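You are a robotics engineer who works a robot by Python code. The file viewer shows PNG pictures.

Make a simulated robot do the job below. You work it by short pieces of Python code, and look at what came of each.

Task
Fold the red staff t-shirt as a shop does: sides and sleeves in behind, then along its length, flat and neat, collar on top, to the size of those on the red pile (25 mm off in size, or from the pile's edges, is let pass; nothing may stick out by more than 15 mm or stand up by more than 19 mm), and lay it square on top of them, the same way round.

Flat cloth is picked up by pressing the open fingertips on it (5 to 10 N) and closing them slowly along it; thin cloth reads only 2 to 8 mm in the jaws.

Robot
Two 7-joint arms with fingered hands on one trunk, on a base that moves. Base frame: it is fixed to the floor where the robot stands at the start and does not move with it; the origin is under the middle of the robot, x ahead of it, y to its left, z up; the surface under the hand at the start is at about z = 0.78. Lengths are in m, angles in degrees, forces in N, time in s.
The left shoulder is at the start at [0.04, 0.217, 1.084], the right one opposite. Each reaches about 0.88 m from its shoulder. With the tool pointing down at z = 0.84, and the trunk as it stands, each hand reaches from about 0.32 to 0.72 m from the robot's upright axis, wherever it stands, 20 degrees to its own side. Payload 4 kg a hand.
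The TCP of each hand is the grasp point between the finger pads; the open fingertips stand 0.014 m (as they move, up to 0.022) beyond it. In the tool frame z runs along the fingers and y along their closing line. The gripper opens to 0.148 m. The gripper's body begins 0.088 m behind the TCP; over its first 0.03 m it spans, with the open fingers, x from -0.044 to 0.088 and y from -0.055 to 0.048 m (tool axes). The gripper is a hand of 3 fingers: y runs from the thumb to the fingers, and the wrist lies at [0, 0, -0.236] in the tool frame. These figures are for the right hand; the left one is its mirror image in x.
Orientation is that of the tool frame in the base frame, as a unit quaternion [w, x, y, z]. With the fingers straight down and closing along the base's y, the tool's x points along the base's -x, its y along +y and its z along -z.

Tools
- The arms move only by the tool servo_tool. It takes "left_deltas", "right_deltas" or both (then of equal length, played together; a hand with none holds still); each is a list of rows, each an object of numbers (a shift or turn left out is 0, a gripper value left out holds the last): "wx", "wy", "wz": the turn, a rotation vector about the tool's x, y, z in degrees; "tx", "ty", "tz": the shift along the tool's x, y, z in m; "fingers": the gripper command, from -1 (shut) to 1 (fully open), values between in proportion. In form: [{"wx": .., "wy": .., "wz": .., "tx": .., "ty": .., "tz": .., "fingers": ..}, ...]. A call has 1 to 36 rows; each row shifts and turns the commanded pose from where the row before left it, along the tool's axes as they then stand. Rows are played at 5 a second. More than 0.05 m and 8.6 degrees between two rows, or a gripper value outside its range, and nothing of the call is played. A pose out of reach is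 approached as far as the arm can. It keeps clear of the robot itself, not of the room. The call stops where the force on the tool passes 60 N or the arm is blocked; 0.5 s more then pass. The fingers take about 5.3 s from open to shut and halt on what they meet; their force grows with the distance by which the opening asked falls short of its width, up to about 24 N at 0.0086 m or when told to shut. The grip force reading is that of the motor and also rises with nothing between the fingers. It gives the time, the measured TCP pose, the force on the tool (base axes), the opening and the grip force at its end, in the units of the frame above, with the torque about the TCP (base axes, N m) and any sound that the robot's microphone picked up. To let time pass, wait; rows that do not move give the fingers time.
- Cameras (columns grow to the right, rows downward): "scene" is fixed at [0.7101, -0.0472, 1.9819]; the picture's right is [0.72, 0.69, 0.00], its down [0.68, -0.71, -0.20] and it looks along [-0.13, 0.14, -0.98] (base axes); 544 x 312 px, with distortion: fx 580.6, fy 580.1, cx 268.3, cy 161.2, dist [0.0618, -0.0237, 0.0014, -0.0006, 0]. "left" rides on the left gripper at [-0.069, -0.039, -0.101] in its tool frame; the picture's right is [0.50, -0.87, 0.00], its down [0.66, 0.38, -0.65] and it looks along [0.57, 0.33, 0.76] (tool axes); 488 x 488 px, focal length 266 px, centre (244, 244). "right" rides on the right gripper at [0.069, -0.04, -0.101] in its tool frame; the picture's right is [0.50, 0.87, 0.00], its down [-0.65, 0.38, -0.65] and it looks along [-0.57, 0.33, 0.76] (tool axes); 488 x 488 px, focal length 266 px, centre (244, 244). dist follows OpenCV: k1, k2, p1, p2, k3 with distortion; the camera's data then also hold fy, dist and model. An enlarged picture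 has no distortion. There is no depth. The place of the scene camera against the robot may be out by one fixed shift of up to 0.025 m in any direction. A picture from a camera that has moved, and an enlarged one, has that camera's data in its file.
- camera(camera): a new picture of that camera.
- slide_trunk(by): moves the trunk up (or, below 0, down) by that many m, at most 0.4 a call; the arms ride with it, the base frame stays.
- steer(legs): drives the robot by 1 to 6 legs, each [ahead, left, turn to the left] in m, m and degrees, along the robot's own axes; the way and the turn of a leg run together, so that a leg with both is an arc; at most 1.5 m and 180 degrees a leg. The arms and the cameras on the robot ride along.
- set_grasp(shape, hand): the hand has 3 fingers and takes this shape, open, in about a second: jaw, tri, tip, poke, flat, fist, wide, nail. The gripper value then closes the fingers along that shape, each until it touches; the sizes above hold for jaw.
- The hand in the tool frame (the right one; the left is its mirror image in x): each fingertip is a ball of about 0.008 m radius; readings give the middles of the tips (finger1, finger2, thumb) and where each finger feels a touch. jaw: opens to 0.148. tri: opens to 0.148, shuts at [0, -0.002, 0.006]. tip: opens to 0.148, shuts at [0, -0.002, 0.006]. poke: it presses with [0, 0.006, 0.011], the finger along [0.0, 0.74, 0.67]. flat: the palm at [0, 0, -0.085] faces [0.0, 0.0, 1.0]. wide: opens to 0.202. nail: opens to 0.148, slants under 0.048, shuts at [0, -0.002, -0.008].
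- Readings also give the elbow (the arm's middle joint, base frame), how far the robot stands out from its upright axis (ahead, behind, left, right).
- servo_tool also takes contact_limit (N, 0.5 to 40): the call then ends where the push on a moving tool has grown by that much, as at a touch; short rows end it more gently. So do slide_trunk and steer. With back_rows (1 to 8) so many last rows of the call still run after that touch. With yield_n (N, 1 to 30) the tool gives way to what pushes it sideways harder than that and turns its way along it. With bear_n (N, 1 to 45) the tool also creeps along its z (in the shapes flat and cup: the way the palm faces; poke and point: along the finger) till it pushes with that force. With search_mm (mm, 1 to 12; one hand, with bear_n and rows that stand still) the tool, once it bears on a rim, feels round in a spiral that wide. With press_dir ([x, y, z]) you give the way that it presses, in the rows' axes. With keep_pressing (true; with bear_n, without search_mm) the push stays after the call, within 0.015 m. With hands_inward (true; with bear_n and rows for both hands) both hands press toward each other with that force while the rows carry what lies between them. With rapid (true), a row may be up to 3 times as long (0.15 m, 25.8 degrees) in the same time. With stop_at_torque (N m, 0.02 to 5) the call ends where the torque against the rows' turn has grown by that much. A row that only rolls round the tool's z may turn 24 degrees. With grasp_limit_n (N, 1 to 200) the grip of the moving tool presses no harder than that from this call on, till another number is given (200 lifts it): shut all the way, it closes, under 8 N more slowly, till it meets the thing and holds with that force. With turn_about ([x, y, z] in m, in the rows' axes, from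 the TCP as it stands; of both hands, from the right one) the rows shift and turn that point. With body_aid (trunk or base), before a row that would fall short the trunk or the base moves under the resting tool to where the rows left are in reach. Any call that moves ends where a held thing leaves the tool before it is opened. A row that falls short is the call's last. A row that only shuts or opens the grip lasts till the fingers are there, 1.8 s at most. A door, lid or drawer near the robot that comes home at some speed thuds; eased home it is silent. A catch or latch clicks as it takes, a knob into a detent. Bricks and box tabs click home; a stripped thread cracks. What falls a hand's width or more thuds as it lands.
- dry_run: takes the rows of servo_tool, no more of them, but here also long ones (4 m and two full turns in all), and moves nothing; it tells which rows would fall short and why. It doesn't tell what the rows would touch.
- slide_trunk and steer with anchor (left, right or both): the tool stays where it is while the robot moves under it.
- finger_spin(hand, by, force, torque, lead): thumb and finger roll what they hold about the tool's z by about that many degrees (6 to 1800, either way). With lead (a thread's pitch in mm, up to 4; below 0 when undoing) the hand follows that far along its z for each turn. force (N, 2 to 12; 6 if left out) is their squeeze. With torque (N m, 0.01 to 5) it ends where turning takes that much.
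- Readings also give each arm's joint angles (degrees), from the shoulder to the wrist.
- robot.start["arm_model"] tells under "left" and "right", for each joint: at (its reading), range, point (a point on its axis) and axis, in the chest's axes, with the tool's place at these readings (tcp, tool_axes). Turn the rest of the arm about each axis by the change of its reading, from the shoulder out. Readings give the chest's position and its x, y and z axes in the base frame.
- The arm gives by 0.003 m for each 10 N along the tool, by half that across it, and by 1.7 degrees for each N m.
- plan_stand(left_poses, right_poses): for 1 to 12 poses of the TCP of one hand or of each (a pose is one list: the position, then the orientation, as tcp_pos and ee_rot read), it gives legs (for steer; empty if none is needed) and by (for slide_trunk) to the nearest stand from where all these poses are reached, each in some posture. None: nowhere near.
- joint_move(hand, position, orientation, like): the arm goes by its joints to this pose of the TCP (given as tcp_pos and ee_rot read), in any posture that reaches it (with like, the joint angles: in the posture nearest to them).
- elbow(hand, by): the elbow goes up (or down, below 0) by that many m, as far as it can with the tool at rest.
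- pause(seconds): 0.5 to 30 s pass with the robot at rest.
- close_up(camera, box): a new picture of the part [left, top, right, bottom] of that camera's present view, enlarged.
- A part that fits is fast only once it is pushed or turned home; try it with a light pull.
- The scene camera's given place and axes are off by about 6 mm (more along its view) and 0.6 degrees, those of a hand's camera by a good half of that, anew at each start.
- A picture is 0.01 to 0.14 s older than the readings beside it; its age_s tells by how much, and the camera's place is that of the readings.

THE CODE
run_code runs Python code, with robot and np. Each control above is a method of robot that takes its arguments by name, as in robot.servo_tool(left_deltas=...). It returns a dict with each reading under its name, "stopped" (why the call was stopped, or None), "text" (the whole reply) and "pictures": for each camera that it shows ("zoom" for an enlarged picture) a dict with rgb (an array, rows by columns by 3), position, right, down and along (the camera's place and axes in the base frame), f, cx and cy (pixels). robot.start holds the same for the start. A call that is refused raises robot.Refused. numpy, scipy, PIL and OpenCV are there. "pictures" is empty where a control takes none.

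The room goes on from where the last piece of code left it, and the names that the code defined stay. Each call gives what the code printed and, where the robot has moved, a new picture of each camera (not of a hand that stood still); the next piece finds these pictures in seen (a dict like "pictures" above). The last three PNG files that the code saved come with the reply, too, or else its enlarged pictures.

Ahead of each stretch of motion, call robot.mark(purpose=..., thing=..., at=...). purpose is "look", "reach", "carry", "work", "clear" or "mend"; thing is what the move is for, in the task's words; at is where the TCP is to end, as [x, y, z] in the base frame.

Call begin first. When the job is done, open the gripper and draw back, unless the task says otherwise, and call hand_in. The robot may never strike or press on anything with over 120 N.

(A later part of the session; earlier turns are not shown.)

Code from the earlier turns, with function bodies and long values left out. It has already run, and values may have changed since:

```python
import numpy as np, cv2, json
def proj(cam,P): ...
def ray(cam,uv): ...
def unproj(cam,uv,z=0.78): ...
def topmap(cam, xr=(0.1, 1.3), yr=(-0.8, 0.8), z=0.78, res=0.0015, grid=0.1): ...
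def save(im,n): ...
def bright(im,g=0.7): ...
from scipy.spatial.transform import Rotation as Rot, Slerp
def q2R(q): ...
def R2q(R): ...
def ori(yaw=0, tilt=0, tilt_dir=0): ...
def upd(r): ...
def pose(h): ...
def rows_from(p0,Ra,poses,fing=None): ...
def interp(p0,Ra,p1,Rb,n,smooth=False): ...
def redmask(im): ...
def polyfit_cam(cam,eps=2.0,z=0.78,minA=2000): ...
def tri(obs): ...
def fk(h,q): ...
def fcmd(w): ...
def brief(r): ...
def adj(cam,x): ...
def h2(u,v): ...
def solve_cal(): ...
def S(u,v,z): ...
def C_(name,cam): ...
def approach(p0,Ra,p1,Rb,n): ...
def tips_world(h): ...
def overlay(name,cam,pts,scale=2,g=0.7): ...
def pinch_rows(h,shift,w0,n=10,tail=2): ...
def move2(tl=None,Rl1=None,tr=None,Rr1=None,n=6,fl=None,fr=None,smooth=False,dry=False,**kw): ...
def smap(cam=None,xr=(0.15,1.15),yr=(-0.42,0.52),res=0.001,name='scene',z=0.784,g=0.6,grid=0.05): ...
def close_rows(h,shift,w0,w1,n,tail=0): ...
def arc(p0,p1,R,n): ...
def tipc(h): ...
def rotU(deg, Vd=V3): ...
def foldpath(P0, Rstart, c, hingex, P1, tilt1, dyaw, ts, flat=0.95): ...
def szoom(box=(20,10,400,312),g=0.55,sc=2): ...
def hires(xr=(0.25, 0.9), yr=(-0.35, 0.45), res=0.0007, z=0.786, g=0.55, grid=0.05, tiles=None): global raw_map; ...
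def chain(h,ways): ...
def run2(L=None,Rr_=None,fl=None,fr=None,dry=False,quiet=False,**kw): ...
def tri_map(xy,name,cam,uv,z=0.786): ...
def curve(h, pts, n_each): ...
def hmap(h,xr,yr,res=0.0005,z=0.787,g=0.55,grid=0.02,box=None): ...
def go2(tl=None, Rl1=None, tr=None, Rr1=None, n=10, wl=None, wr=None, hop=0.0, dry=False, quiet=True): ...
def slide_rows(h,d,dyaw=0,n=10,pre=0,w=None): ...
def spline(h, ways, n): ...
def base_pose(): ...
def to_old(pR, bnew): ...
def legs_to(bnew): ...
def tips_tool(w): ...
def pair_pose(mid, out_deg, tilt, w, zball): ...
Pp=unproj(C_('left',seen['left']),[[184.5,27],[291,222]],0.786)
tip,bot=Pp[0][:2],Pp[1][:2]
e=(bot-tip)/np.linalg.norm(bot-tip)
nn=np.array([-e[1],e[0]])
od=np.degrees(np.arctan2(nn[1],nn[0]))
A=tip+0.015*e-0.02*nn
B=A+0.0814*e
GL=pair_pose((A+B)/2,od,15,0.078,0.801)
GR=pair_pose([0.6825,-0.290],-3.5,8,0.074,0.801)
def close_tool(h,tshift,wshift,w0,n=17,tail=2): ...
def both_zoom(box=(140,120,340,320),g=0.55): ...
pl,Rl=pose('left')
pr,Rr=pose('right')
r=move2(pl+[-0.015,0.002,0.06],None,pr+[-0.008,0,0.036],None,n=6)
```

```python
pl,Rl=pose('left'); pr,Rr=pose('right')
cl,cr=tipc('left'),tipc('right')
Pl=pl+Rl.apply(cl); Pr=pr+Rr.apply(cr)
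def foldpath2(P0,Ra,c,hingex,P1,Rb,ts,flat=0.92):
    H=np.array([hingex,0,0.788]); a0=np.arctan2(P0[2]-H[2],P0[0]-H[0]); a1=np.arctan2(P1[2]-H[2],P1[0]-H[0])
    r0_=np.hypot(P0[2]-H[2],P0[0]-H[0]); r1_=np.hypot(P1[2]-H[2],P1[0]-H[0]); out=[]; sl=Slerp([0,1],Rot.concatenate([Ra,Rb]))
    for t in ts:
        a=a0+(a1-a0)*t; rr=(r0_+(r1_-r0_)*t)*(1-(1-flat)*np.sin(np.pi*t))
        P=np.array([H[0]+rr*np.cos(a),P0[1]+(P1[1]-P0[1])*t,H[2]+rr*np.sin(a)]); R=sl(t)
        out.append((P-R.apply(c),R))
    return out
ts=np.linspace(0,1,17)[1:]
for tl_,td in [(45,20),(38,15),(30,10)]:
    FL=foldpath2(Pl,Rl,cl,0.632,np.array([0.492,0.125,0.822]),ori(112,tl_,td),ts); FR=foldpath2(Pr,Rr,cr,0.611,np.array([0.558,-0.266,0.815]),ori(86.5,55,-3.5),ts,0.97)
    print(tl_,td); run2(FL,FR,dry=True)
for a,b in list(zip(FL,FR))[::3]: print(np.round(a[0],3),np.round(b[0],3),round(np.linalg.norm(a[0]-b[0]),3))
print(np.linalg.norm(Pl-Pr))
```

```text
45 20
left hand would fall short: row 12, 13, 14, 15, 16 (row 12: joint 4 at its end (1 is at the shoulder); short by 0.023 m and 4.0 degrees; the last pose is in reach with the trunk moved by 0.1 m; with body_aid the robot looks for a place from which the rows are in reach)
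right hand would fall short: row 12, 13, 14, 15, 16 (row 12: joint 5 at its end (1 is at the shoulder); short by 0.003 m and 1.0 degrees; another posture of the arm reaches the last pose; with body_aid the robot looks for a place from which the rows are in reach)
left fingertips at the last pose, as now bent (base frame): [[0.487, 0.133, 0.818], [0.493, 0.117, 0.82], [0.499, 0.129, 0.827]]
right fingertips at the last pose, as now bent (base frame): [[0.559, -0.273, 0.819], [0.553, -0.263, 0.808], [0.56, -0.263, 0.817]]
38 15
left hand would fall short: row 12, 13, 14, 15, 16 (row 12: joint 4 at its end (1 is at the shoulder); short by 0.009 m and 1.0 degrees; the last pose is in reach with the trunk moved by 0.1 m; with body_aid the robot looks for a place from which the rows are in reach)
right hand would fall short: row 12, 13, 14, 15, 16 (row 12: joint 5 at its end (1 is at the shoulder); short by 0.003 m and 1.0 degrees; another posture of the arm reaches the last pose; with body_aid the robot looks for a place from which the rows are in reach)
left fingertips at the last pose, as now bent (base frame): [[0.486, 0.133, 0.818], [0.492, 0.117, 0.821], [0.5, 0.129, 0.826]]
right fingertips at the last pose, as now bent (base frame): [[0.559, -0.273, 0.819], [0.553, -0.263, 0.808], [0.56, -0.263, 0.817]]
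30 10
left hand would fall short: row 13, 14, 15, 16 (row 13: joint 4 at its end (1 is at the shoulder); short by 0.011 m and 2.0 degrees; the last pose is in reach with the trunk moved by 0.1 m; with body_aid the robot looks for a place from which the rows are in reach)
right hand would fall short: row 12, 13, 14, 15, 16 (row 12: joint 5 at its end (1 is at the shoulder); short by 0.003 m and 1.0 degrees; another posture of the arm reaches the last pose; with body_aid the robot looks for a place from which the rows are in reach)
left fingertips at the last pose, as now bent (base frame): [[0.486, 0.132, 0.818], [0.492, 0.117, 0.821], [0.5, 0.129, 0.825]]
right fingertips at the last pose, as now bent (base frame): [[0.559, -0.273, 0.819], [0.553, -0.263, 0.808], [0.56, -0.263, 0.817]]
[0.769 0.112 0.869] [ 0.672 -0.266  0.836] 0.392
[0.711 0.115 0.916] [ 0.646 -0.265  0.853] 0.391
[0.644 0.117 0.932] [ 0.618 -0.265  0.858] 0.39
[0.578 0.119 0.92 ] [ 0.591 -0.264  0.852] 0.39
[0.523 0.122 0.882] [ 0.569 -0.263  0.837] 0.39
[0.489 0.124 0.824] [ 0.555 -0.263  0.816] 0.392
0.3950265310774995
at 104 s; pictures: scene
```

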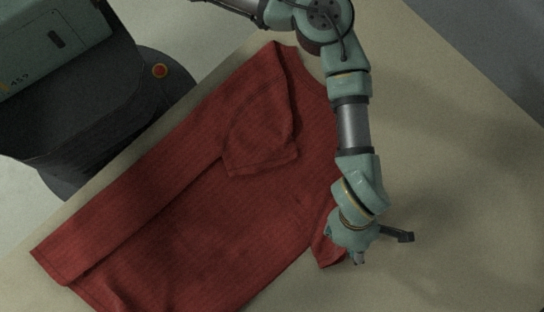

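```python
sh=np.array([0.07,0.003,0])
for tl_,td,tr_ in [(45,20,48),(42,15,40),(38,10,34)]:
    FL=foldpath2(Pl,Rl,cl,0.632,np.array([0.492,0.125,0.822]),ori(112,tl_,td),ts); FR=foldpath2(Pr,Rr,cr,0.611,np.array([0.558,-0.266,0.815]),ori(86.5,tr_,-3.5),ts,0.97)
    A_L=FL[:5]+[(np.array([0.678,0.116,0.925]),FL[5][1])]
    A_R=interp(pr,Rr,[0.648,-0.265,0.852],FR[5][1],6)
    B_L=interp(A_L[-1][0]-sh,A_L[-1][1],FL[10][0],FL[8][1],3)+[(FL[10+i][0],Slerp([0,1],Rot.concatenate([FL[8][1],FL[-1][1]]))(i/5)) for i in range(1,6)]
    B_R=interp(A_R[-1][0]-sh,A_R[-1][1],FR[-1][0],FR[-1][1],8)
    print(tl_,td,tr_); run2(A_L+[(p+sh,R) for p,R in B_L],A_R+[(p+sh,R) for p,R in B_R],dry=True)
```

```text
45 20 48
left hand would fall short: row 14 (row 14: joint 3, 4, 5 at its end (1 is at the shoulder); short by 0.021 m and 5.0 degrees; another posture of the arm reaches the last pose; with body_aid the robot looks for a place from which the rows are in reach)
right hand would fall short: row 14 (row 14: joint 5 at its end (1 is at the shoulder); short by 0.004 m and 2.0 degrees; another posture of the arm reaches the last pose; with body_aid the robot looks for a place from which the rows are in reach)
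left fingertips at the last pose, as now bent (base frame): [[0.557, 0.136, 0.818], [0.563, 0.12, 0.82], [0.57, 0.131, 0.827]]
right fingertips at the last pose, as now bent (base frame): [[0.63, -0.27, 0.82], [0.623, -0.26, 0.809], [0.631, -0.26, 0.817]]
42 15 40
left hand would fall short: row 14 (row 14: joint 3, 4, 5 at its end (1 is at the shoulder); short by 0.018 m and 4.0 degrees; another posture of the arm reaches the last pose; with body_aid the robot looks for a place from which the rows are in reach)
left fingertips at the last pose, as now bent (base frame): [[0.557, 0.135, 0.818], [0.563, 0.12, 0.821], [0.569, 0.131, 0.827]]
right fingertips at the last pose, as now bent (base frame): [[0.631, -0.27, 0.819], [0.622, -0.26, 0.81], [0.631, -0.26, 0.816]]
38 10 34
left hand would fall short: row 14 (row 14: joint 3, 4, 5 at its end (1 is at the shoulder); short by 0.007 m and 1.0 degrees; another posture of the arm reaches the last pose; with body_aid the robot looks for a place from which the rows are in reach)
left fingertips at the last pose, as now bent (base frame): [[0.557, 0.135, 0.818], [0.562, 0.12, 0.821], [0.57, 0.132, 0.826]]
right fingertips at the last pose, as now bent (base frame): [[0.631, -0.27, 0.819], [0.622, -0.26, 0.811], [0.631, -0.26, 0.816]]
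at 104 s; pictures: scene
```

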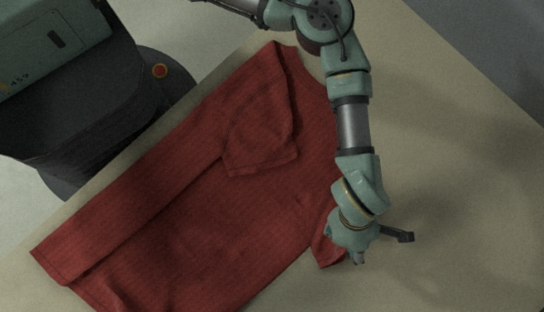

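```python
sh=np.array([0.09,0.003,0]); ok=False
for tl_,td,tr_ in [(40,12,42),(35,10,40),(30,8,36)]:
    FL=foldpath2(Pl,Rl,cl,0.632,np.array([0.492,0.125,0.822]),ori(110,tl_,td),ts); FR=foldpath2(Pr,Rr,cr,0.611,np.array([0.556,-0.266,0.815]),ori(86.5,tr_,-3.5),ts,0.97)
    A_L=interp(pl,Rl,[0.745,0.113,0.895],FL[3][1],3)+interp([0.745,0.113,0.895],FL[3][1],[0.688,0.116,0.921],FL[7][1],4)
    A_R=interp(pr,Rr,[0.661,-0.265,0.846],FR[7][1],7)
    B_L=interp(A_L[-1][0]-sh,A_L[-1][1],FL[11][0],FL[10][1],3)+[(FL[11+i][0],Slerp([0,1],Rot.concatenate([FL[10][1],FL[-1][1]]))(i/4)) for i in range(1,5)]
    B_R=interp(A_R[-1][0]-sh,A_R[-1][1],FR[-1][0],FR[-1][1],7)
    t=robot.dry_run(left_deltas=rows_from(pl,Rl,A_L+[(p+sh,R) for p,R in B_L]),right_deltas=rows_from(pr,Rr,A_R+[(p+sh,R) for p,R in B_R]))['text']
    print(tl_,td,tr_,t[:300])
    if t.startswith('every row'): ok=True; break
if ok:
    robot.mark(purpose='work',thing='fold the far side and sleeve of the red t-shirt in',at=B_R[-1][0].tolist())
    r=run2(A_L,A_R)
    if not r['stopped']:
        b=base_pose(); r=upd(robot.steer(legs=legs_to(b-np.r_[sh[:2],0]))); brief(r)
    if not r['stopped']: r=run2(B_L,B_R)
    save(hires(yr=(-0.38,0.42)),'m1.png')
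```

```text
40 12 42 left hand would fall short: row 14 (row 14: joint 3, 5 at its end (1 is at the shoulder); short by 0.007 m and 1.0 degrees; another posture of the arm reaches the last pose; with body_aid the robot looks for a place from which the rows are in reach)
left fingertips at the last pose, as now bent (bas
35 10 40 every row is in reach
left fingertips at the last pose, as now bent (base frame): [[0.577, 0.135, 0.818], [0.582, 0.12, 0.821], [0.59, 0.131, 0.826]]
right fingertips at the last pose, as now bent (base frame): [[0.649, -0.271, 0.819], [0.64, -0.26, 0.81], [0.649, -0.261, 0.816]]
left [0.6885, 0.1161, 0.9218] yaw 81.9 z [ 0.43 -0.07 -0.9 ] F [-1.4, -0.2, -0.3] w 0.0124 gf 23.8 q [104.4, 50.8, -100.3, 108.8, -130.7, 90.2, 37.7]
    tips [[-0.0089, 0.0038, 0.003], [0.0081, 0.0016, 0.0009], [0.0002, -0.0102, 0.0041]] []
right [0.6601, -0.2651, 0.8461] yaw 86.6 z [ 0.4  -0.03 -0.91] F [-0.5, -0.6, -0.9] w 0.0021 gf 23.9 q [93.1, 27.5, -98.7, 92.5, -132.7, 83.1, 37.1]
    tips [[0.0098, -0.0059, 0.0024], [0.0009, 0.0068, 0.0031], [0.0003, -0.0023, 0.0041]] []
t 106.5 stopped None base [0.0727, -0.0295, -12.3]
left [0.5989, 0.1132, 0.9203] yaw 82.1 z [ 0.42 -0.07 -0.9 ] F [-1.2, -0.1, -0.4] w 0.0124 gf 24.1 q [104.3, 50.7, -100.3, 108.7, -130.7, 90.1, 37.7]
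    tips [[-0.0089, 0.0038, 0.003], [0.0081, 0.0016, 0.0009], [0.0002, -0.0102, 0.0041]] []
right [0.571, -0.2673, 0.8451] yaw 86.8 z [ 0.4  -0.03 -0.92] F [-0.4, -0.4, -0.3] w 0.0021 gf 24.3 q [93.1, 27.5, -98.7, 92.4, -132.6, 83.0, 37.0]
    tips [[0.0098, -0.0059, 0.0024], [0.0009, 0.0068, 0.0031], [0.0003, -0.0023, 0.0041]] []
t 108.4 stopped None base [-0.0149, -0.0344, -12.0]
left [0.488, 0.1245, 0.8238] yaw -247.8 z [ 0.56  0.1  -0.82] F [-1.2, 0.1, 0.2] w 0.0124 gf 23.6 q [105.7, 45.0, -126.2, 138.0, -163.9, 98.9, 103.0]
    tips [[-0.009, 0.0018, 0.0021], [0.0081, 0.0016, 0.0009], [0.0002, -0.0102, 0.0041]] []
right [0.5525, -0.2625, 0.8176] yaw 86.8 z [ 0.64 -0.04 -0.77] F [-0.5, -0.3, -0.5] w 0.0018 gf 24.2 q [86.7, 32.7, -101.4, 109.3, -160.5, 80.2, 58.3]
    tips [[0.0098, -0.0059, 0.0024], [0.0009, 0.0068, 0.0031], [0.0003, -0.0023, 0.0041]] []
t 110.5 stopped None base [-0.0149, -0.0344, -12.0]
at 112 s; pictures: scene, right, left, m1.png
```

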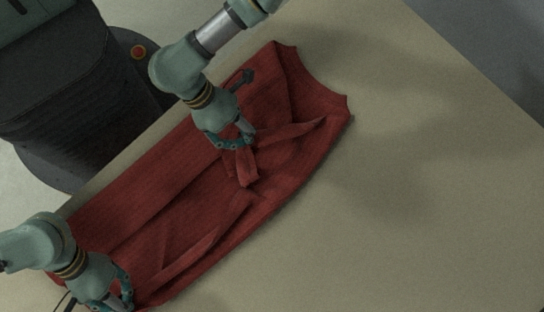

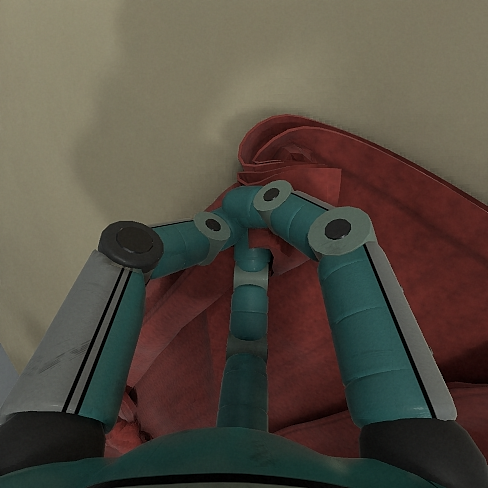

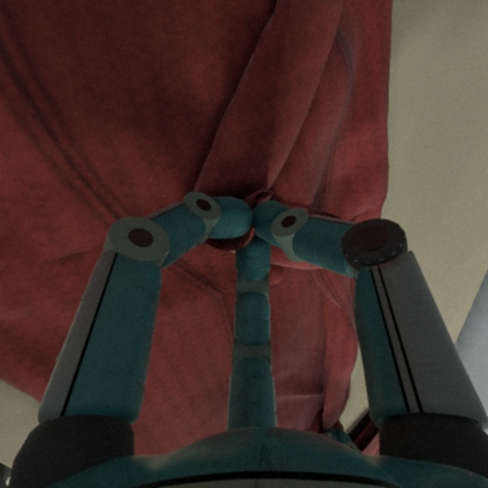

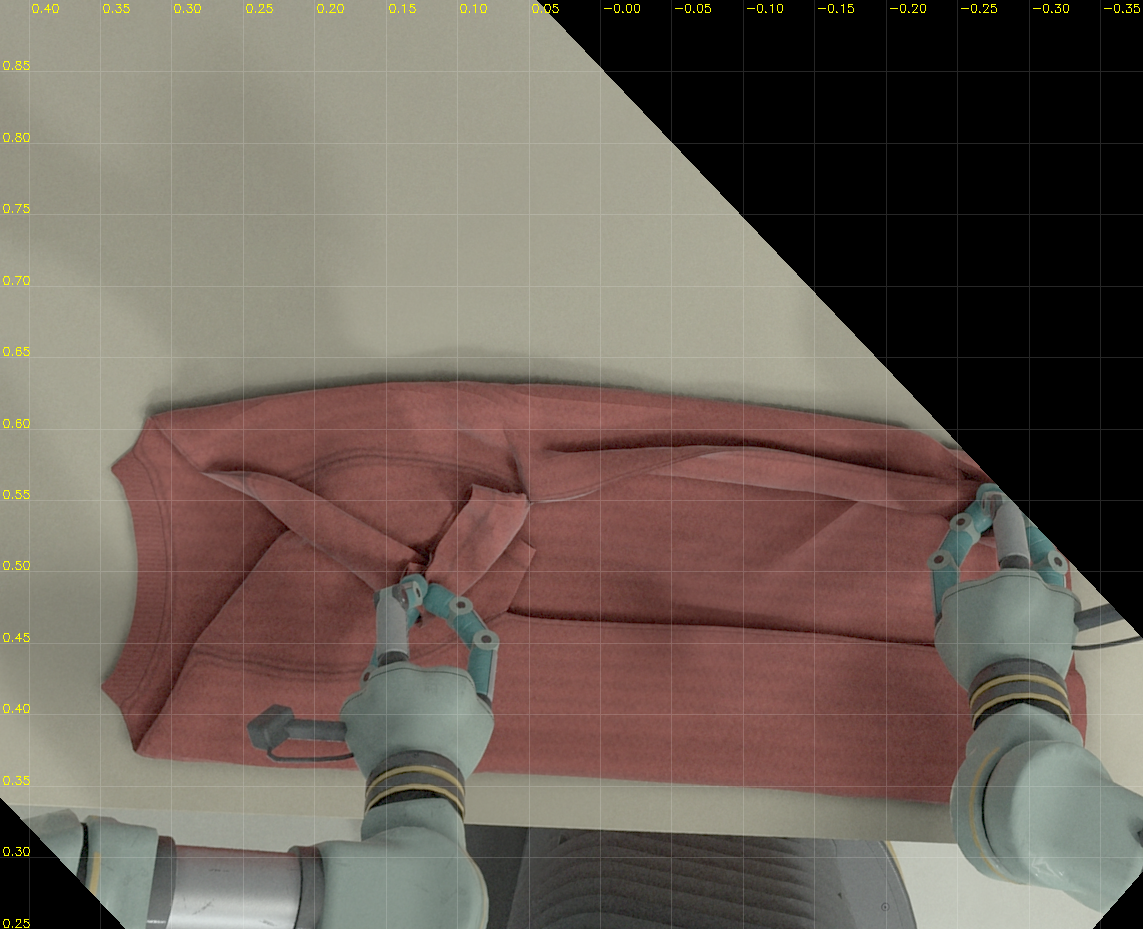

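```python
pl,Rl=pose('left'); pr,Rr=pose('right')
L=chain('left',[(pl+[-0.008,0.02,0.0],ori(106,27,10),8),(pl+[-0.06,0.04,0.0],ori(100,12,10),5),(pl+[-0.07,0.05,0.08],ori(92,0,10),4)])
Rp=chain('right',[(pr+[-0.012,-0.02,0.0],ori(86.5,34,-3.5),8),(pr+[-0.055,-0.04,0.0],ori(86.5,15,-3.5),5),(pr+[-0.06,-0.05,0.08],ori(86.5,0,-3.5),4)])
f=[fcmd(w) for w in np.linspace(0.012,0.065,8)]+[fcmd(0.065)]*9
run2(L,Rp,dry=True)
robot.mark(purpose='clear',thing='let go of the far side of the red t-shirt',at=Rp[-1][0].tolist())
r=run2(L,Rp,f,f)
save(hires(xr=(0.25,0.75),yr=(-0.38,0.42)),'m1.png')
save(hmap('right',(0.30,0.70),(-0.42,-0.05),res=0.0005),'m2.png')
```

```text
every row is in reach
left fingertips at the last pose, as now bent (base frame): [[0.416, 0.183, 0.901], [0.417, 0.166, 0.902], [0.428, 0.175, 0.9]]
right fingertips at the last pose, as now bent (base frame): [[0.498, -0.323, 0.895], [0.486, -0.313, 0.894], [0.496, -0.313, 0.893]]
left [0.4183, 0.1744, 0.9046] yaw -268.1 z [ 0.  0. -1.] F [-0.7, -0.4, -0.1] w 0.0635 gf 0.1 q [123.3, 59.8, -120.2, 127.0, -106.7, 95.7, 46.8]
    tips [[-0.0346, 0.0204, 0.0053], [0.0353, 0.0202, 0.0063], [0.0005, -0.0404, 0.0062]] []
right [0.4924, -0.3127, 0.8974] yaw 86.3 z [-0.  0. -1.] F [0.0, 0.0, -0.7] w 0.0635 gf 0.1 q [103.0, 30.4, -102.1, 85.7, -110.7, 103.0, 13.2]
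    tips [[0.0349, 0.0197, 0.0058], [-0.0346, 0.0198, 0.0066], [0.0005, -0.0404, 0.0055]] []
t 118.3 stopped None base [-0.0149, -0.0343, -12.0]
at 118 s; pictures: scene, right, left, m1.png, m2.png
```

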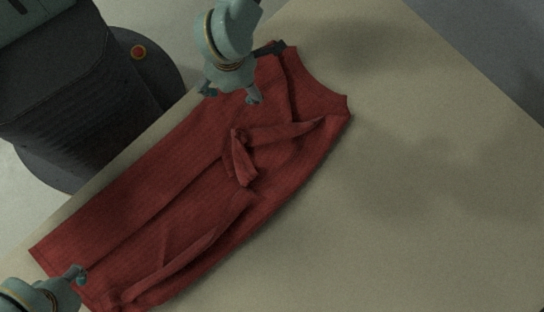

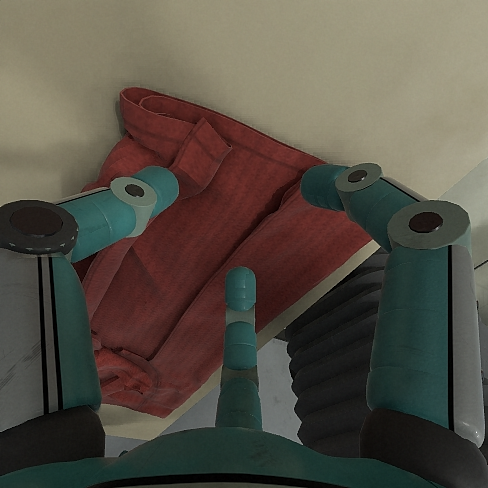

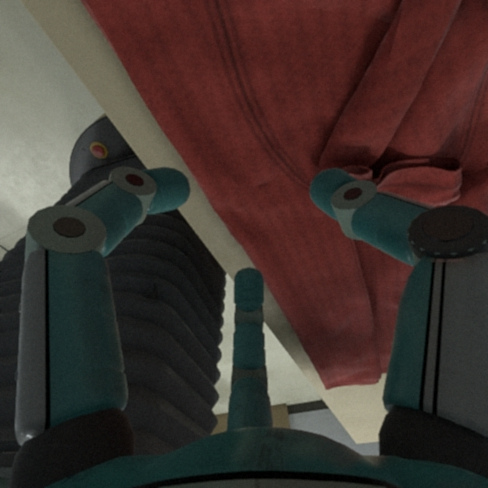

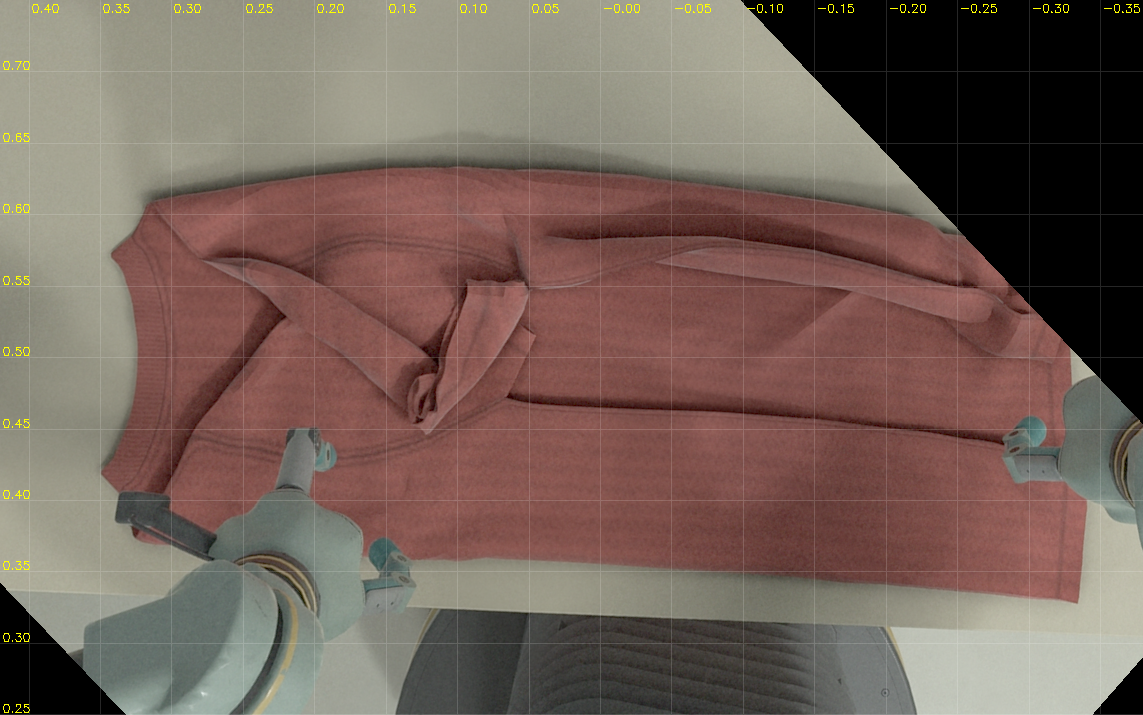

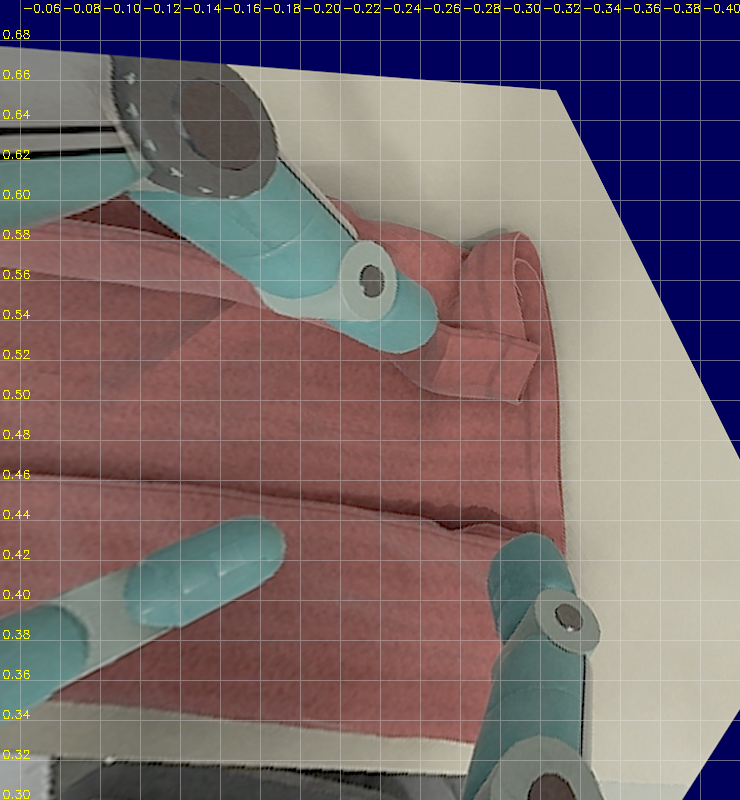

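```python
save(hires(xr=(0.42,0.67),yr=(-0.02,0.36),res=0.00035,grid=0.02,tiles=[(215,110,325,180),(270,85,380,155),(200,160,310,230)],g=0.5),'m1.png')
save(hires(xr=(0.46,0.66),yr=(-0.33,0.08),res=0.00036,grid=0.02,tiles=[(90,245,200,312),(150,215,260,285),(190,170,300,240)],g=0.5),'m2.png')
a=robot.close_up(camera='left',box=[288,50,488,250])['pictures']['zoom']; b=robot.close_up(camera='right',box=[70,70,250,250])['pictures']['zoom']
c=robot.close_up(camera='right',box=[60,220,260,420])['pictures']['zoom']
save(np.hstack([bright(i['rgb'],0.5) for i in (a,b,c)]),'z1.png')
```

```text
at 118 s; pictures: m1.png, m2.png, z1.png
```

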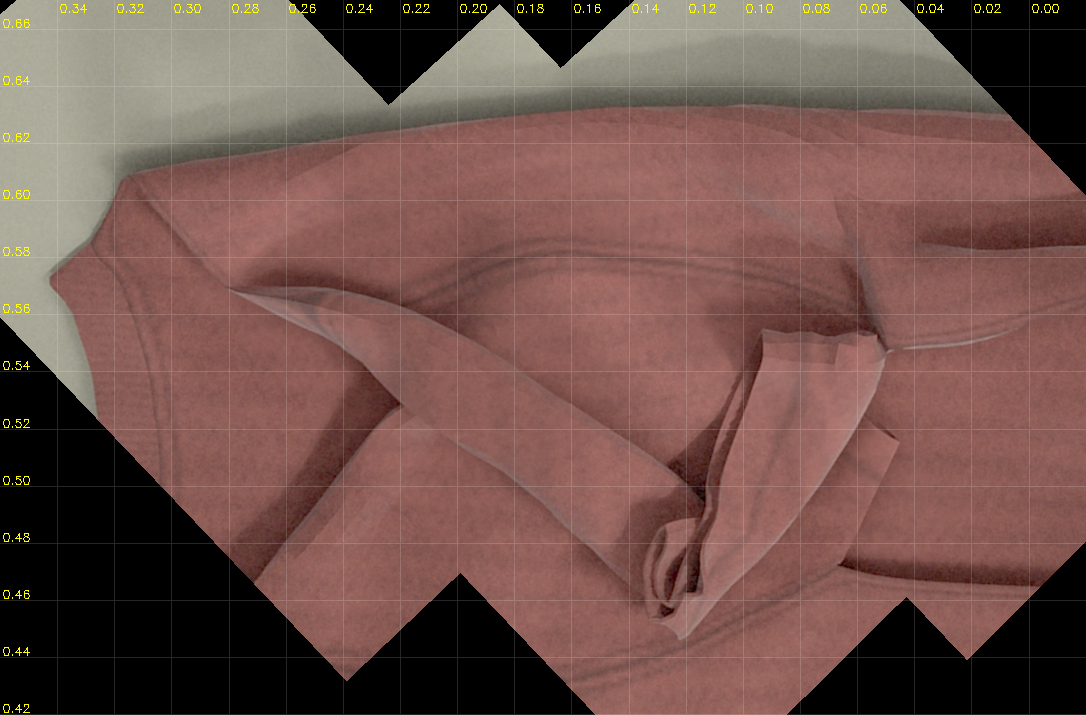

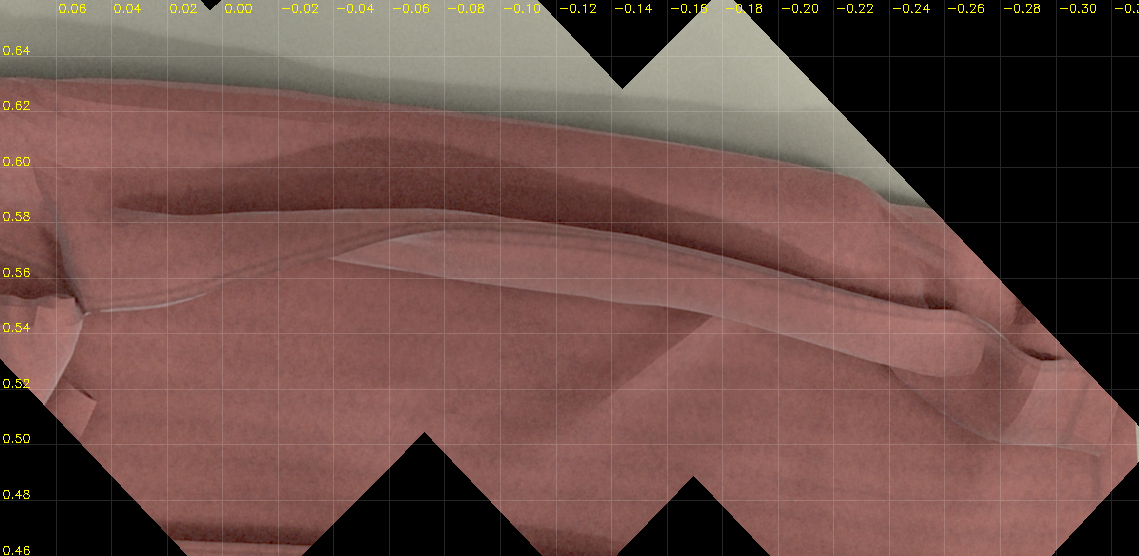

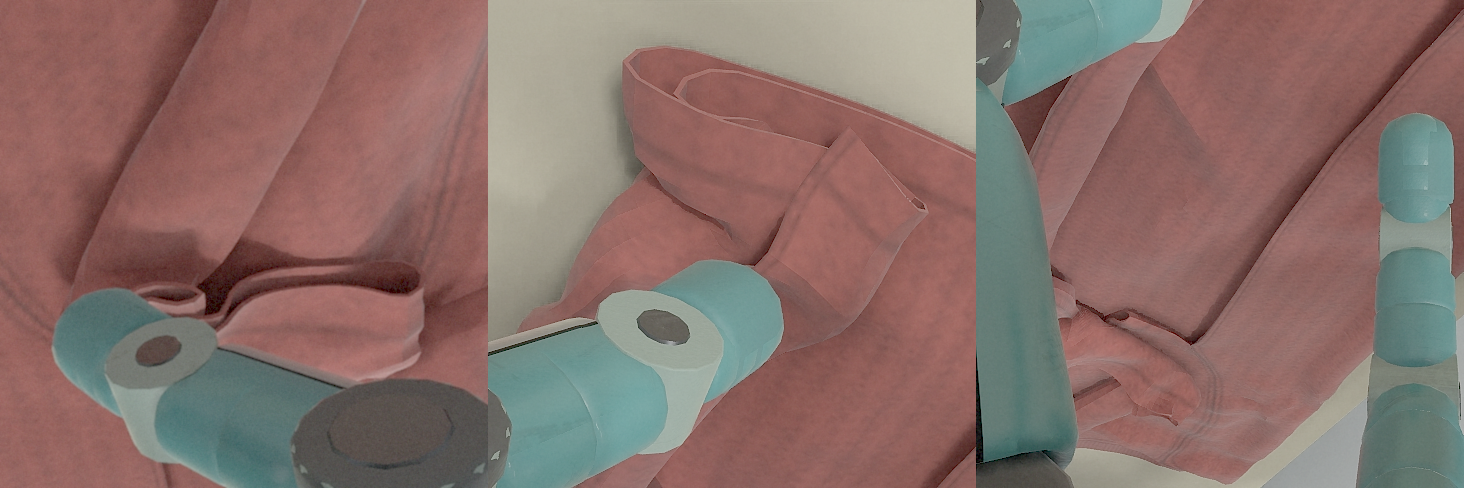

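```python
L=spline('left',[([0.545,0.147,0.86],ori(97)),([0.553,0.146,0.812],ori(97))],9)
p1=L[-1][0]
L+=interp(p1,ori(97),[0.475,0.137,0.811],ori(97),12)+interp([0.475,0.137,0.811],ori(97),[0.44,0.135,0.813],ori(97),4)+interp([0.44,0.135,0.813],ori(97),[0.44,0.135,0.88],ori(97),3)
fl=[fcmd(0.008)]*9+[fcmd(w) for w in np.linspace(0.008,0.13,12)]+[fcmd(0.14)]*7
Pa=pair_pose([0.592,-0.105],-7,12,0.11,0.803); Pb=pair_pose([0.515,-0.10],-7,12,0.11,0.802)
Rp=spline('right',[(Pa[0]+[-0.01,-0.02,0.05],Pa[1]),Pa],11)+interp(*Pa,*Pb,13)+interp(*Pb,Pb[0]+[-0.01,-0.03,0.06],Pb[1],4)
print(len(L),len(Rp),[round(float(np.linalg.norm(a[0]-b[0])),3) for a,b in zip(L,Rp)])
run2(L,Rp,dry=True)
```

```text
28 28 [0.468, 0.438, 0.407, 0.376, 0.348, 0.325, 0.306, 0.292, 0.281, 0.271, 0.266, 0.265, 0.264, 0.263, 0.262, 0.261, 0.261, 0.26, 0.259, 0.258, 0.257, 0.257, 0.257, 0.258, 0.267, 0.273, 0.278, 0.285]
every row is in reach
left fingertips at the last pose, as now bent (base frame): [[0.417, 0.167, 0.873], [0.425, 0.097, 0.873], [0.481, 0.139, 0.872]]
right fingertips at the last pose, as now bent (base frame): [[0.513, -0.166, 0.865], [0.521, -0.096, 0.865], [0.575, -0.138, 0.878]]
at 118 s; pictures: scene
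```

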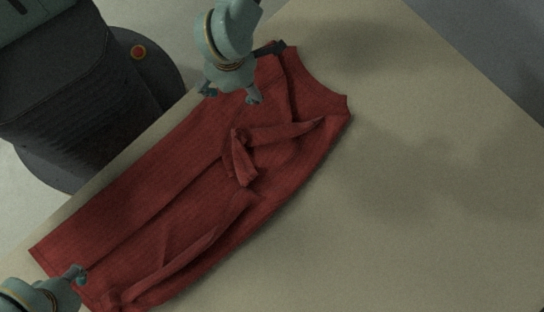

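```python
Pa=pair_pose([0.593,-0.105],-7,12,0.11,0.807); Pb=pair_pose([0.515,-0.10],-7,12,0.11,0.801)
Rp=spline('right',[(Pa[0]+[-0.005,-0.02,0.05],Pa[1]),Pa],11)+interp(*Pa,*Pb,13)+interp(*Pb,Pb[0]+[-0.01,-0.03,0.06],Pb[1],4)
robot.mark(purpose='work',thing='smooth the far sleeve and side edge of the red t-shirt',at=[0.44,0.135,0.813])
r=run2(L,Rp,fl,fcmd(0.11))
save(hires(xr=(0.25,0.75),yr=(-0.38,0.42)),'m1.png')
```

```text
left [0.4413, 0.1346, 0.8786] yaw -263.0 z [-0.01 -0.   -1.  ] F [-0.2, 0.3, -0.1] w 0.1396 gf 0.0 q [116.6, 52.1, -118.8, 122.0, -106.5, 90.0, 56.9]
    tips [[-0.0664, 0.0387, 0.006], [0.0672, 0.0388, 0.006], [0.0, -0.0784, 0.0058]] []
right [0.5345, -0.1322, 0.8737] yaw 82.8 z [ 0.21 -0.03 -0.98] F [0.1, -0.2, -0.4] w 0.109 gf 0.0 q [99.1, 9.5, -99.7, 85.2, -120.3, 93.8, 43.4]
    tips [[0.054, 0.0322, 0.0059], [-0.0549, 0.0322, 0.0065], [0.0008, -0.0624, 0.0066]] []
t 124.6 stopped None base [-0.0149, -0.0343, -12.0]
at 125 s; pictures: scene, right, left, m1.png
```

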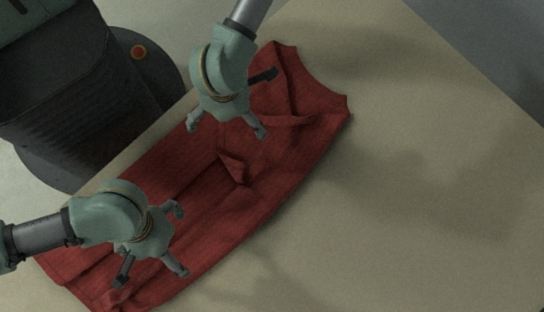

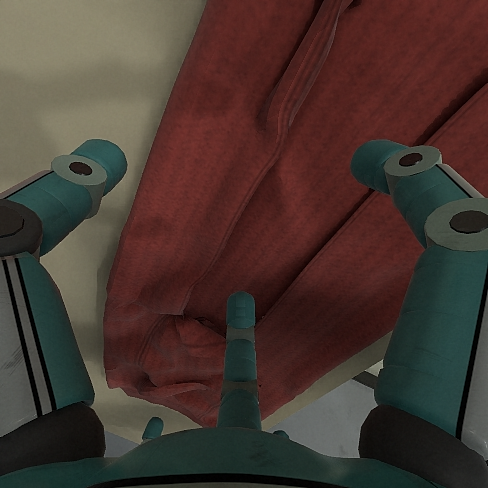

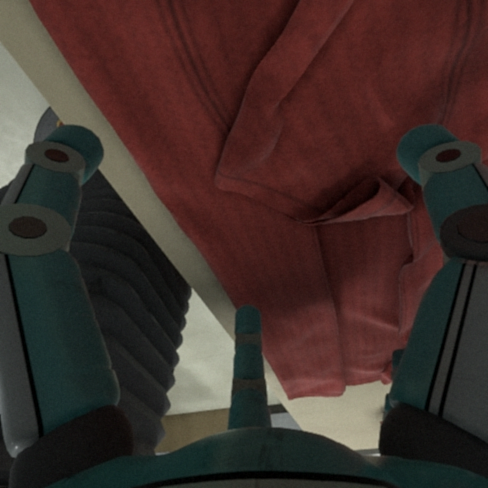

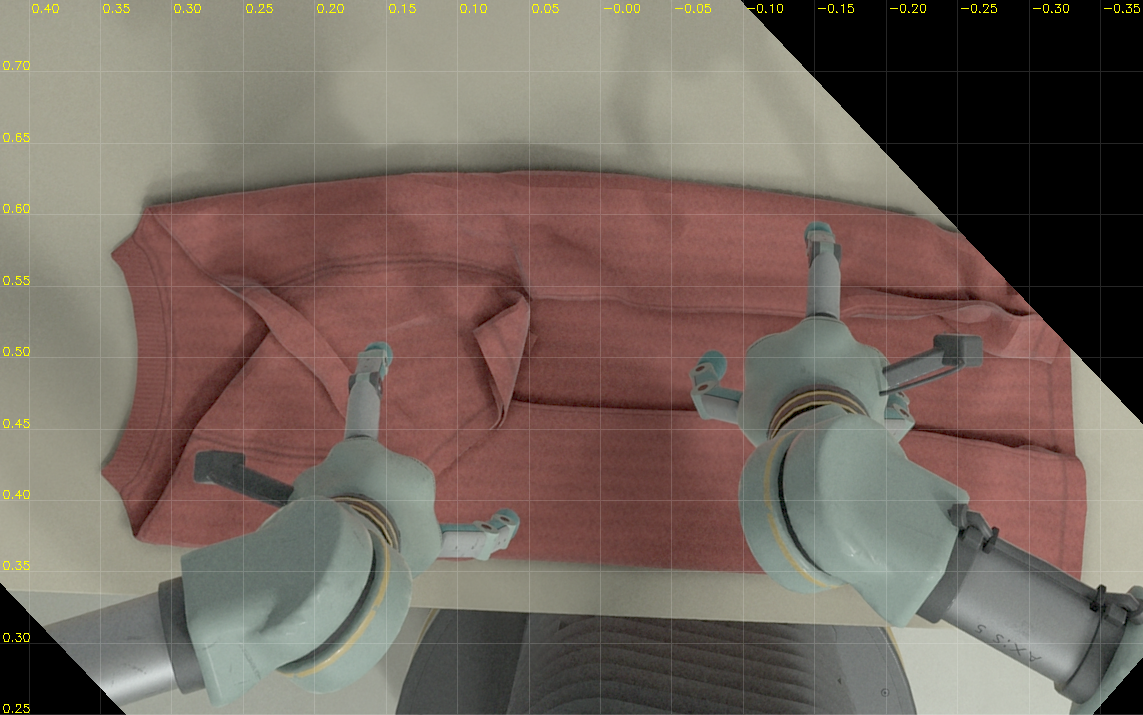

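```python
def pair_pose2(mid,out_deg,tilt,w,zball,k=0):
    # the single (raised) tip points to out_deg; k picks which finger that is
    R=ori(out_deg+90+120*k,tilt,out_deg); T=R.apply(tips_tool(w)); d=np.array([np.cos(np.radians(out_deg)),np.sin(np.radians(out_deg)),0])
    i=np.argmax(T@d); m=(T.sum(0)-T[i])/2
    return np.r_[mid,zball]-m,R
R97=ori(100)
L=spline('left',[([0.515,0.122,0.85],R97),([0.522,0.122,0.811],R97)],7)
L+=interp(L[-1][0],R97,[0.492,0.015,0.809],R97,8)
Pa=pair_pose2([0.507,0.178],125,12,0.07,0.805,-1); Pb=pair_pose2([0.46,0.246],125,12,0.07,0.804,-1)
L+=interp(L[-1][0],R97,[0.49,0.02,0.85],R97,2)+interp([0.49,0.02,0.85],R97,Pa[0]+[0,-0.005,0.04],Pa[1],5)+interp(Pa[0]+[0,-0.005,0.04],Pa[1],*Pa,3)+interp(*Pa,*Pb,8)+interp(*Pb,Pb[0]+[0.02,0.01,0.06],Pb[1],3)
fl=[fcmd(0.02)]*17+[fcmd(0.07)]*19
pr,Rr=pose('right')
Rp=interp(pr,Rr,[0.45,-0.2,0.88],ori(70),8); Rp+=[Rp[-1]]*(len(L)-8)
print(len(L)); run2(L,Rp,dry=True)
robot.mark(purpose='work',thing='smooth the far sleeve of the red t-shirt',at=Pb[0].tolist())
r=run2(L,Rp,fl,fcmd(0.05))
save(hires(xr=(0.25,0.75),yr=(-0.38,0.42)),'m1.png')
```

```text
36
every row is in reach
left fingertips at the last pose, as now bent (base frame): [[0.423, 0.336, 0.886], [0.434, 0.204, 0.861], [0.544, 0.282, 0.862]]
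right fingertips at the last pose, as now bent (base frame): [[0.402, -0.241, 0.874], [0.439, -0.138, 0.874], [0.51, -0.222, 0.874]]
left [0.4919, 0.0156, 0.8154] yaw -260.1 z [ 0.  0. -1.] F [-0.1, -0.1, -0.2] w 0.02 gf 0.2 q [102.9, 31.7, -114.8, 104.5, -107.9, 83.3, 67.3]
    tips [[-0.0151, 0.0096, 0.0058], [0.0147, 0.0079, 0.0056], [0.0001, -0.018, 0.0054]] []
right [0.4499, -0.2011, 0.8796] yaw 70.0 z [ 0.    0.01 -1.  ] F [0.4, 0.1, 0.2] w 0.0497 gf 0.3 q [99.9, 22.6, -98.0, 98.4, -113.1, 101.5, 51.3]
    tips [[0.0279, 0.0163, 0.0057], [-0.0283, 0.0176, 0.0054], [0.0003, -0.0325, 0.006]] []
t 128.1 stopped stopped in row 16 (left hand): the held thing left the tool; the commanded pose is now the measured one base [-0.0149, -0.0344, -12.0]
at 128 s; pictures: scene, right, left, m1.png
```

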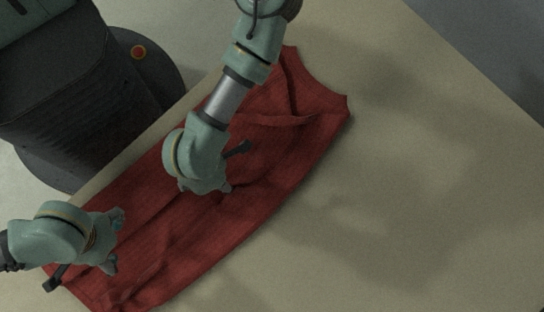

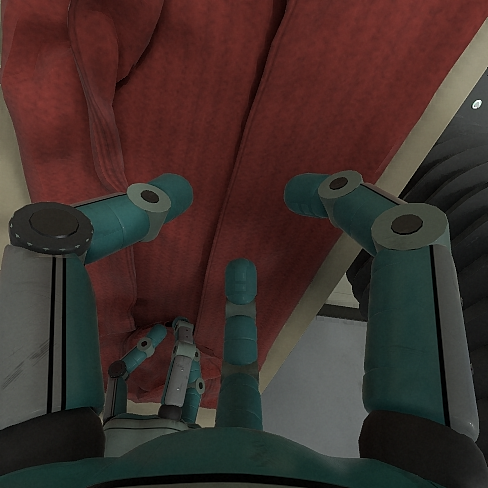

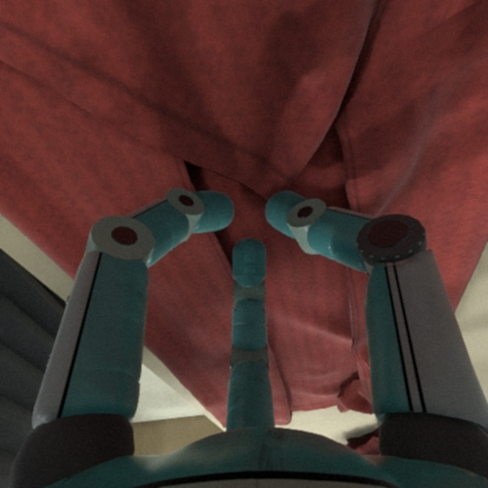

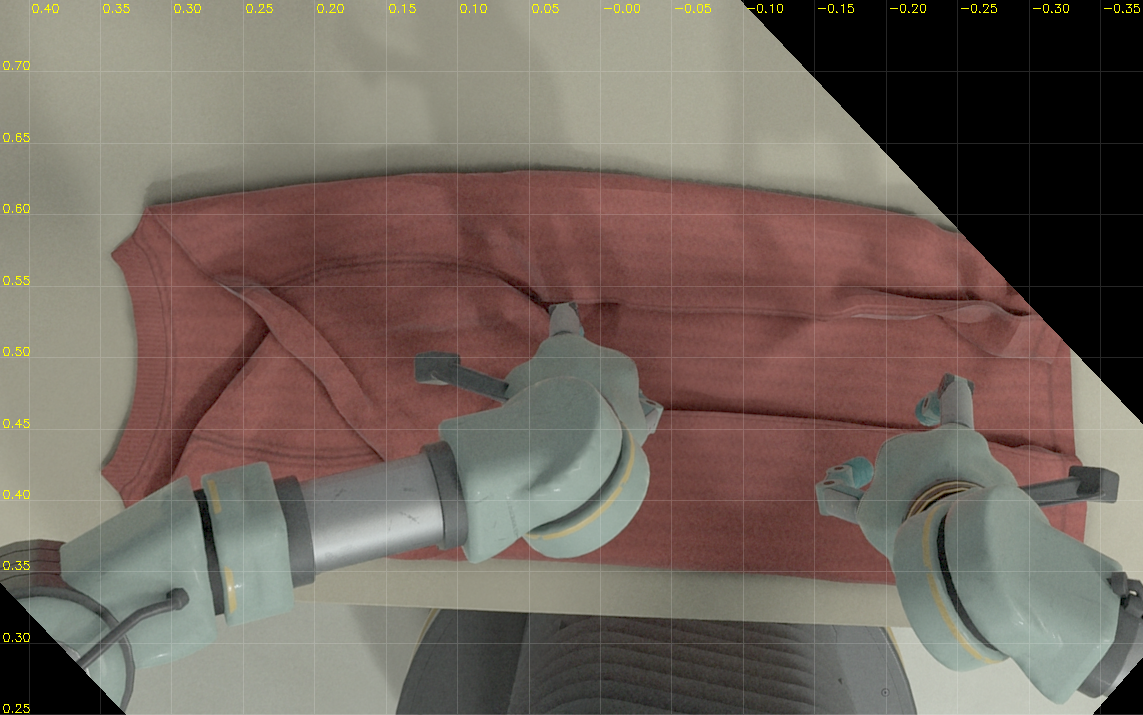

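```python
L=spline('left',[([0.492,0.03,0.85],R97),(Pa[0]+[0,-0.005,0.04],Pa[1]),Pa],9)+interp(*Pa,*Pb,8)+interp(*Pb,Pb[0]+[0.02,0.01,0.06],Pb[1],3)
robot.mark(purpose='work',thing='smooth the far sleeve of the red t-shirt',at=Pb[0].tolist())
r=run2(L,None,fcmd(0.07))
save(hires(xr=(0.25,0.75),yr=(-0.38,0.42)),'m1.png')
```

```text
left [0.4682, 0.273, 0.8742] yaw -264.6 z [-0.12  0.17 -0.98] F [0.4, -0.7, 0.0] w 0.0697 gf 0.1 q [119.0, 61.6, -125.1, 109.1, -114.8, 107.8, 24.8]
    tips [[-0.0374, 0.0208, 0.0051], [0.0363, 0.0219, 0.0062], [-0.0004, -0.0431, 0.0061]] []
right [0.4501, -0.2005, 0.8795] yaw 70.0 z [-0.  0. -1.] F [0.0, 0.0, -0.4] w 0.0497 gf 0.1 q [99.8, 22.6, -98.1, 98.3, -113.1, 101.4, 51.2]
    tips [[0.0279, 0.0163, 0.0057], [-0.0283, 0.0176, 0.0054], [0.0003, -0.0325, 0.006]] []
t 132.6 stopped None base [-0.0149, -0.0344, -12.0]
at 133 s; pictures: scene, left, m1.png
```

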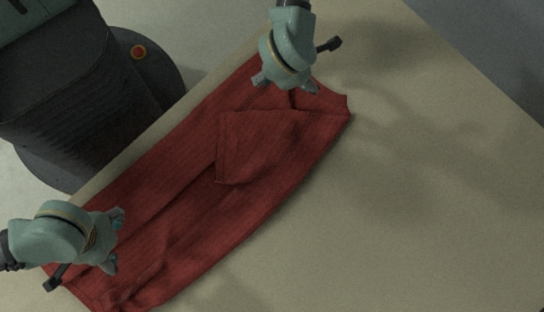

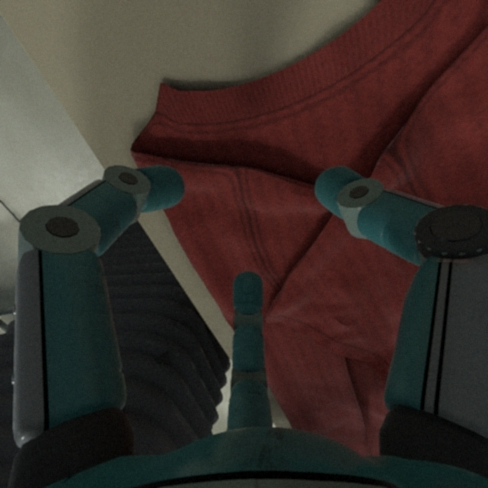

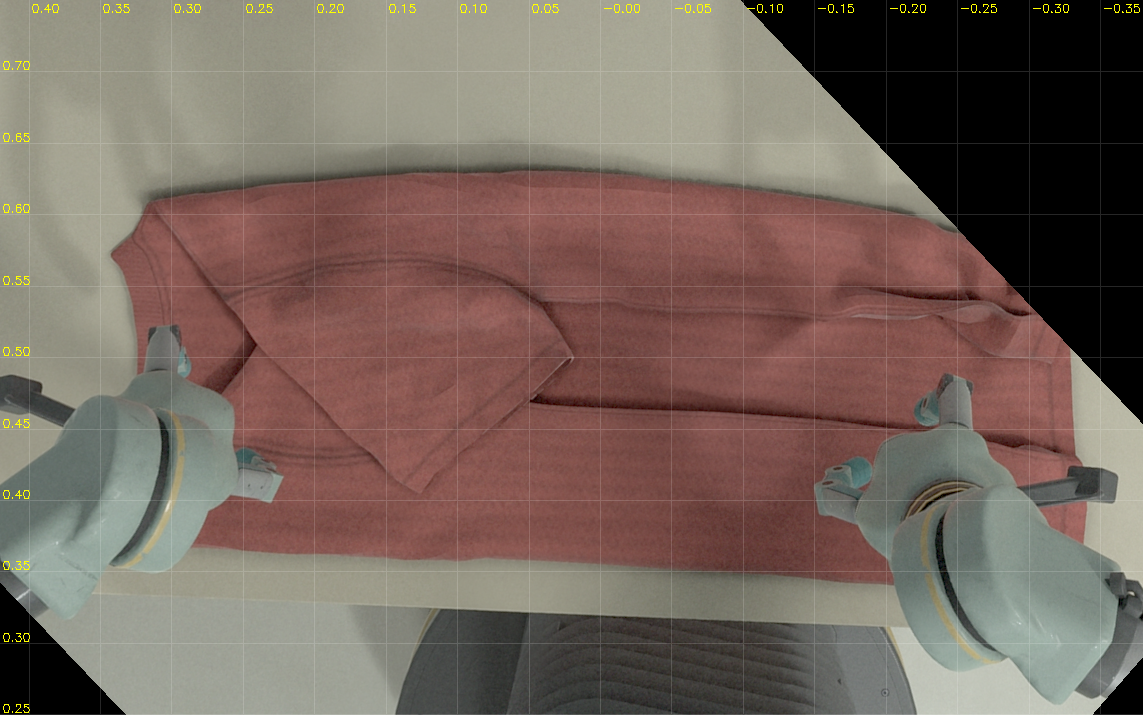

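```python
bnew=np.array([0.025,0.0,np.radians(5)])
robot.mark(purpose='mend',thing='set the far fold of the red t-shirt to width (shoulder)',at=[0.64,0.25,0.80])
r=upd(robot.steer(legs=legs_to(bnew))); brief(r)
PL=pair_pose([0.579,0.240],13.5,8,0.045,0.812); PR=pair_pose([0.402,0.256],-3,10,0.035,0.812)
L=spline('left',[(PL[0]+[0,0,0.04],PL[1]),PL],10); L+=[L[-1]]*5
pr,Rr=pose('right')
Rp=spline('right',[([0.41,0.12,0.88],PR[1]),(PR[0]+[0,-0.005,0.035],PR[1]),PR],15)
print([round(float(np.linalg.norm(a[0]-b[0])),3) for a,b in zip(L,Rp)])
run2(L+[(PL[0]+[0.046,0.01,-0.017],Rot.from_euler('z',-20,degrees=True)*PL[1])],Rp+[(PR[0]-[0,0,0.017],PR[1])],dry=True)
```

```text
left [0.3962, 0.4385, 0.8729] yaw -247.3 z [-0.16  0.12 -0.98] F [0.0, -0.4, 0.0] w 0.0697 gf 0.1 q [118.8, 61.6, -125.1, 109.0, -114.9, 107.7, 24.9]
    tips [[-0.0374, 0.0208, 0.0051], [0.0363, 0.0219, 0.0062], [-0.0004, -0.0431, 0.0061]] []
right [0.5192, -0.0186, 0.8794] yaw 87.2 z [-0.  0. -1.] F [-0.2, -0.4, 0.1] w 0.0497 gf 0.1 q [99.8, 22.5, -98.1, 98.2, -113.1, 101.4, 51.2]
    tips [[0.0279, 0.0163, 0.0057], [-0.0283, 0.0176, 0.0054], [0.0003, -0.0325, 0.006]] []
t 134.4 stopped None base [0.0201, 0.0054, 5.4]
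[0.428, 0.377, 0.329, 0.289, 0.261, 0.245, 0.234, 0.223, 0.209, 0.2, 0.19, 0.185, 0.183, 0.181, 0.18]
every row is in reach
left fingertips at the last pose, as now bent (base frame): [[0.623, 0.292, 0.794], [0.614, 0.219, 0.794], [0.682, 0.248, 0.803]]
right fingertips at the last pose, as now bent (base frame): [[0.397, 0.227, 0.795], [0.399, 0.283, 0.795], [0.447, 0.253, 0.803]]
at 134 s; pictures: scene, right, left
```

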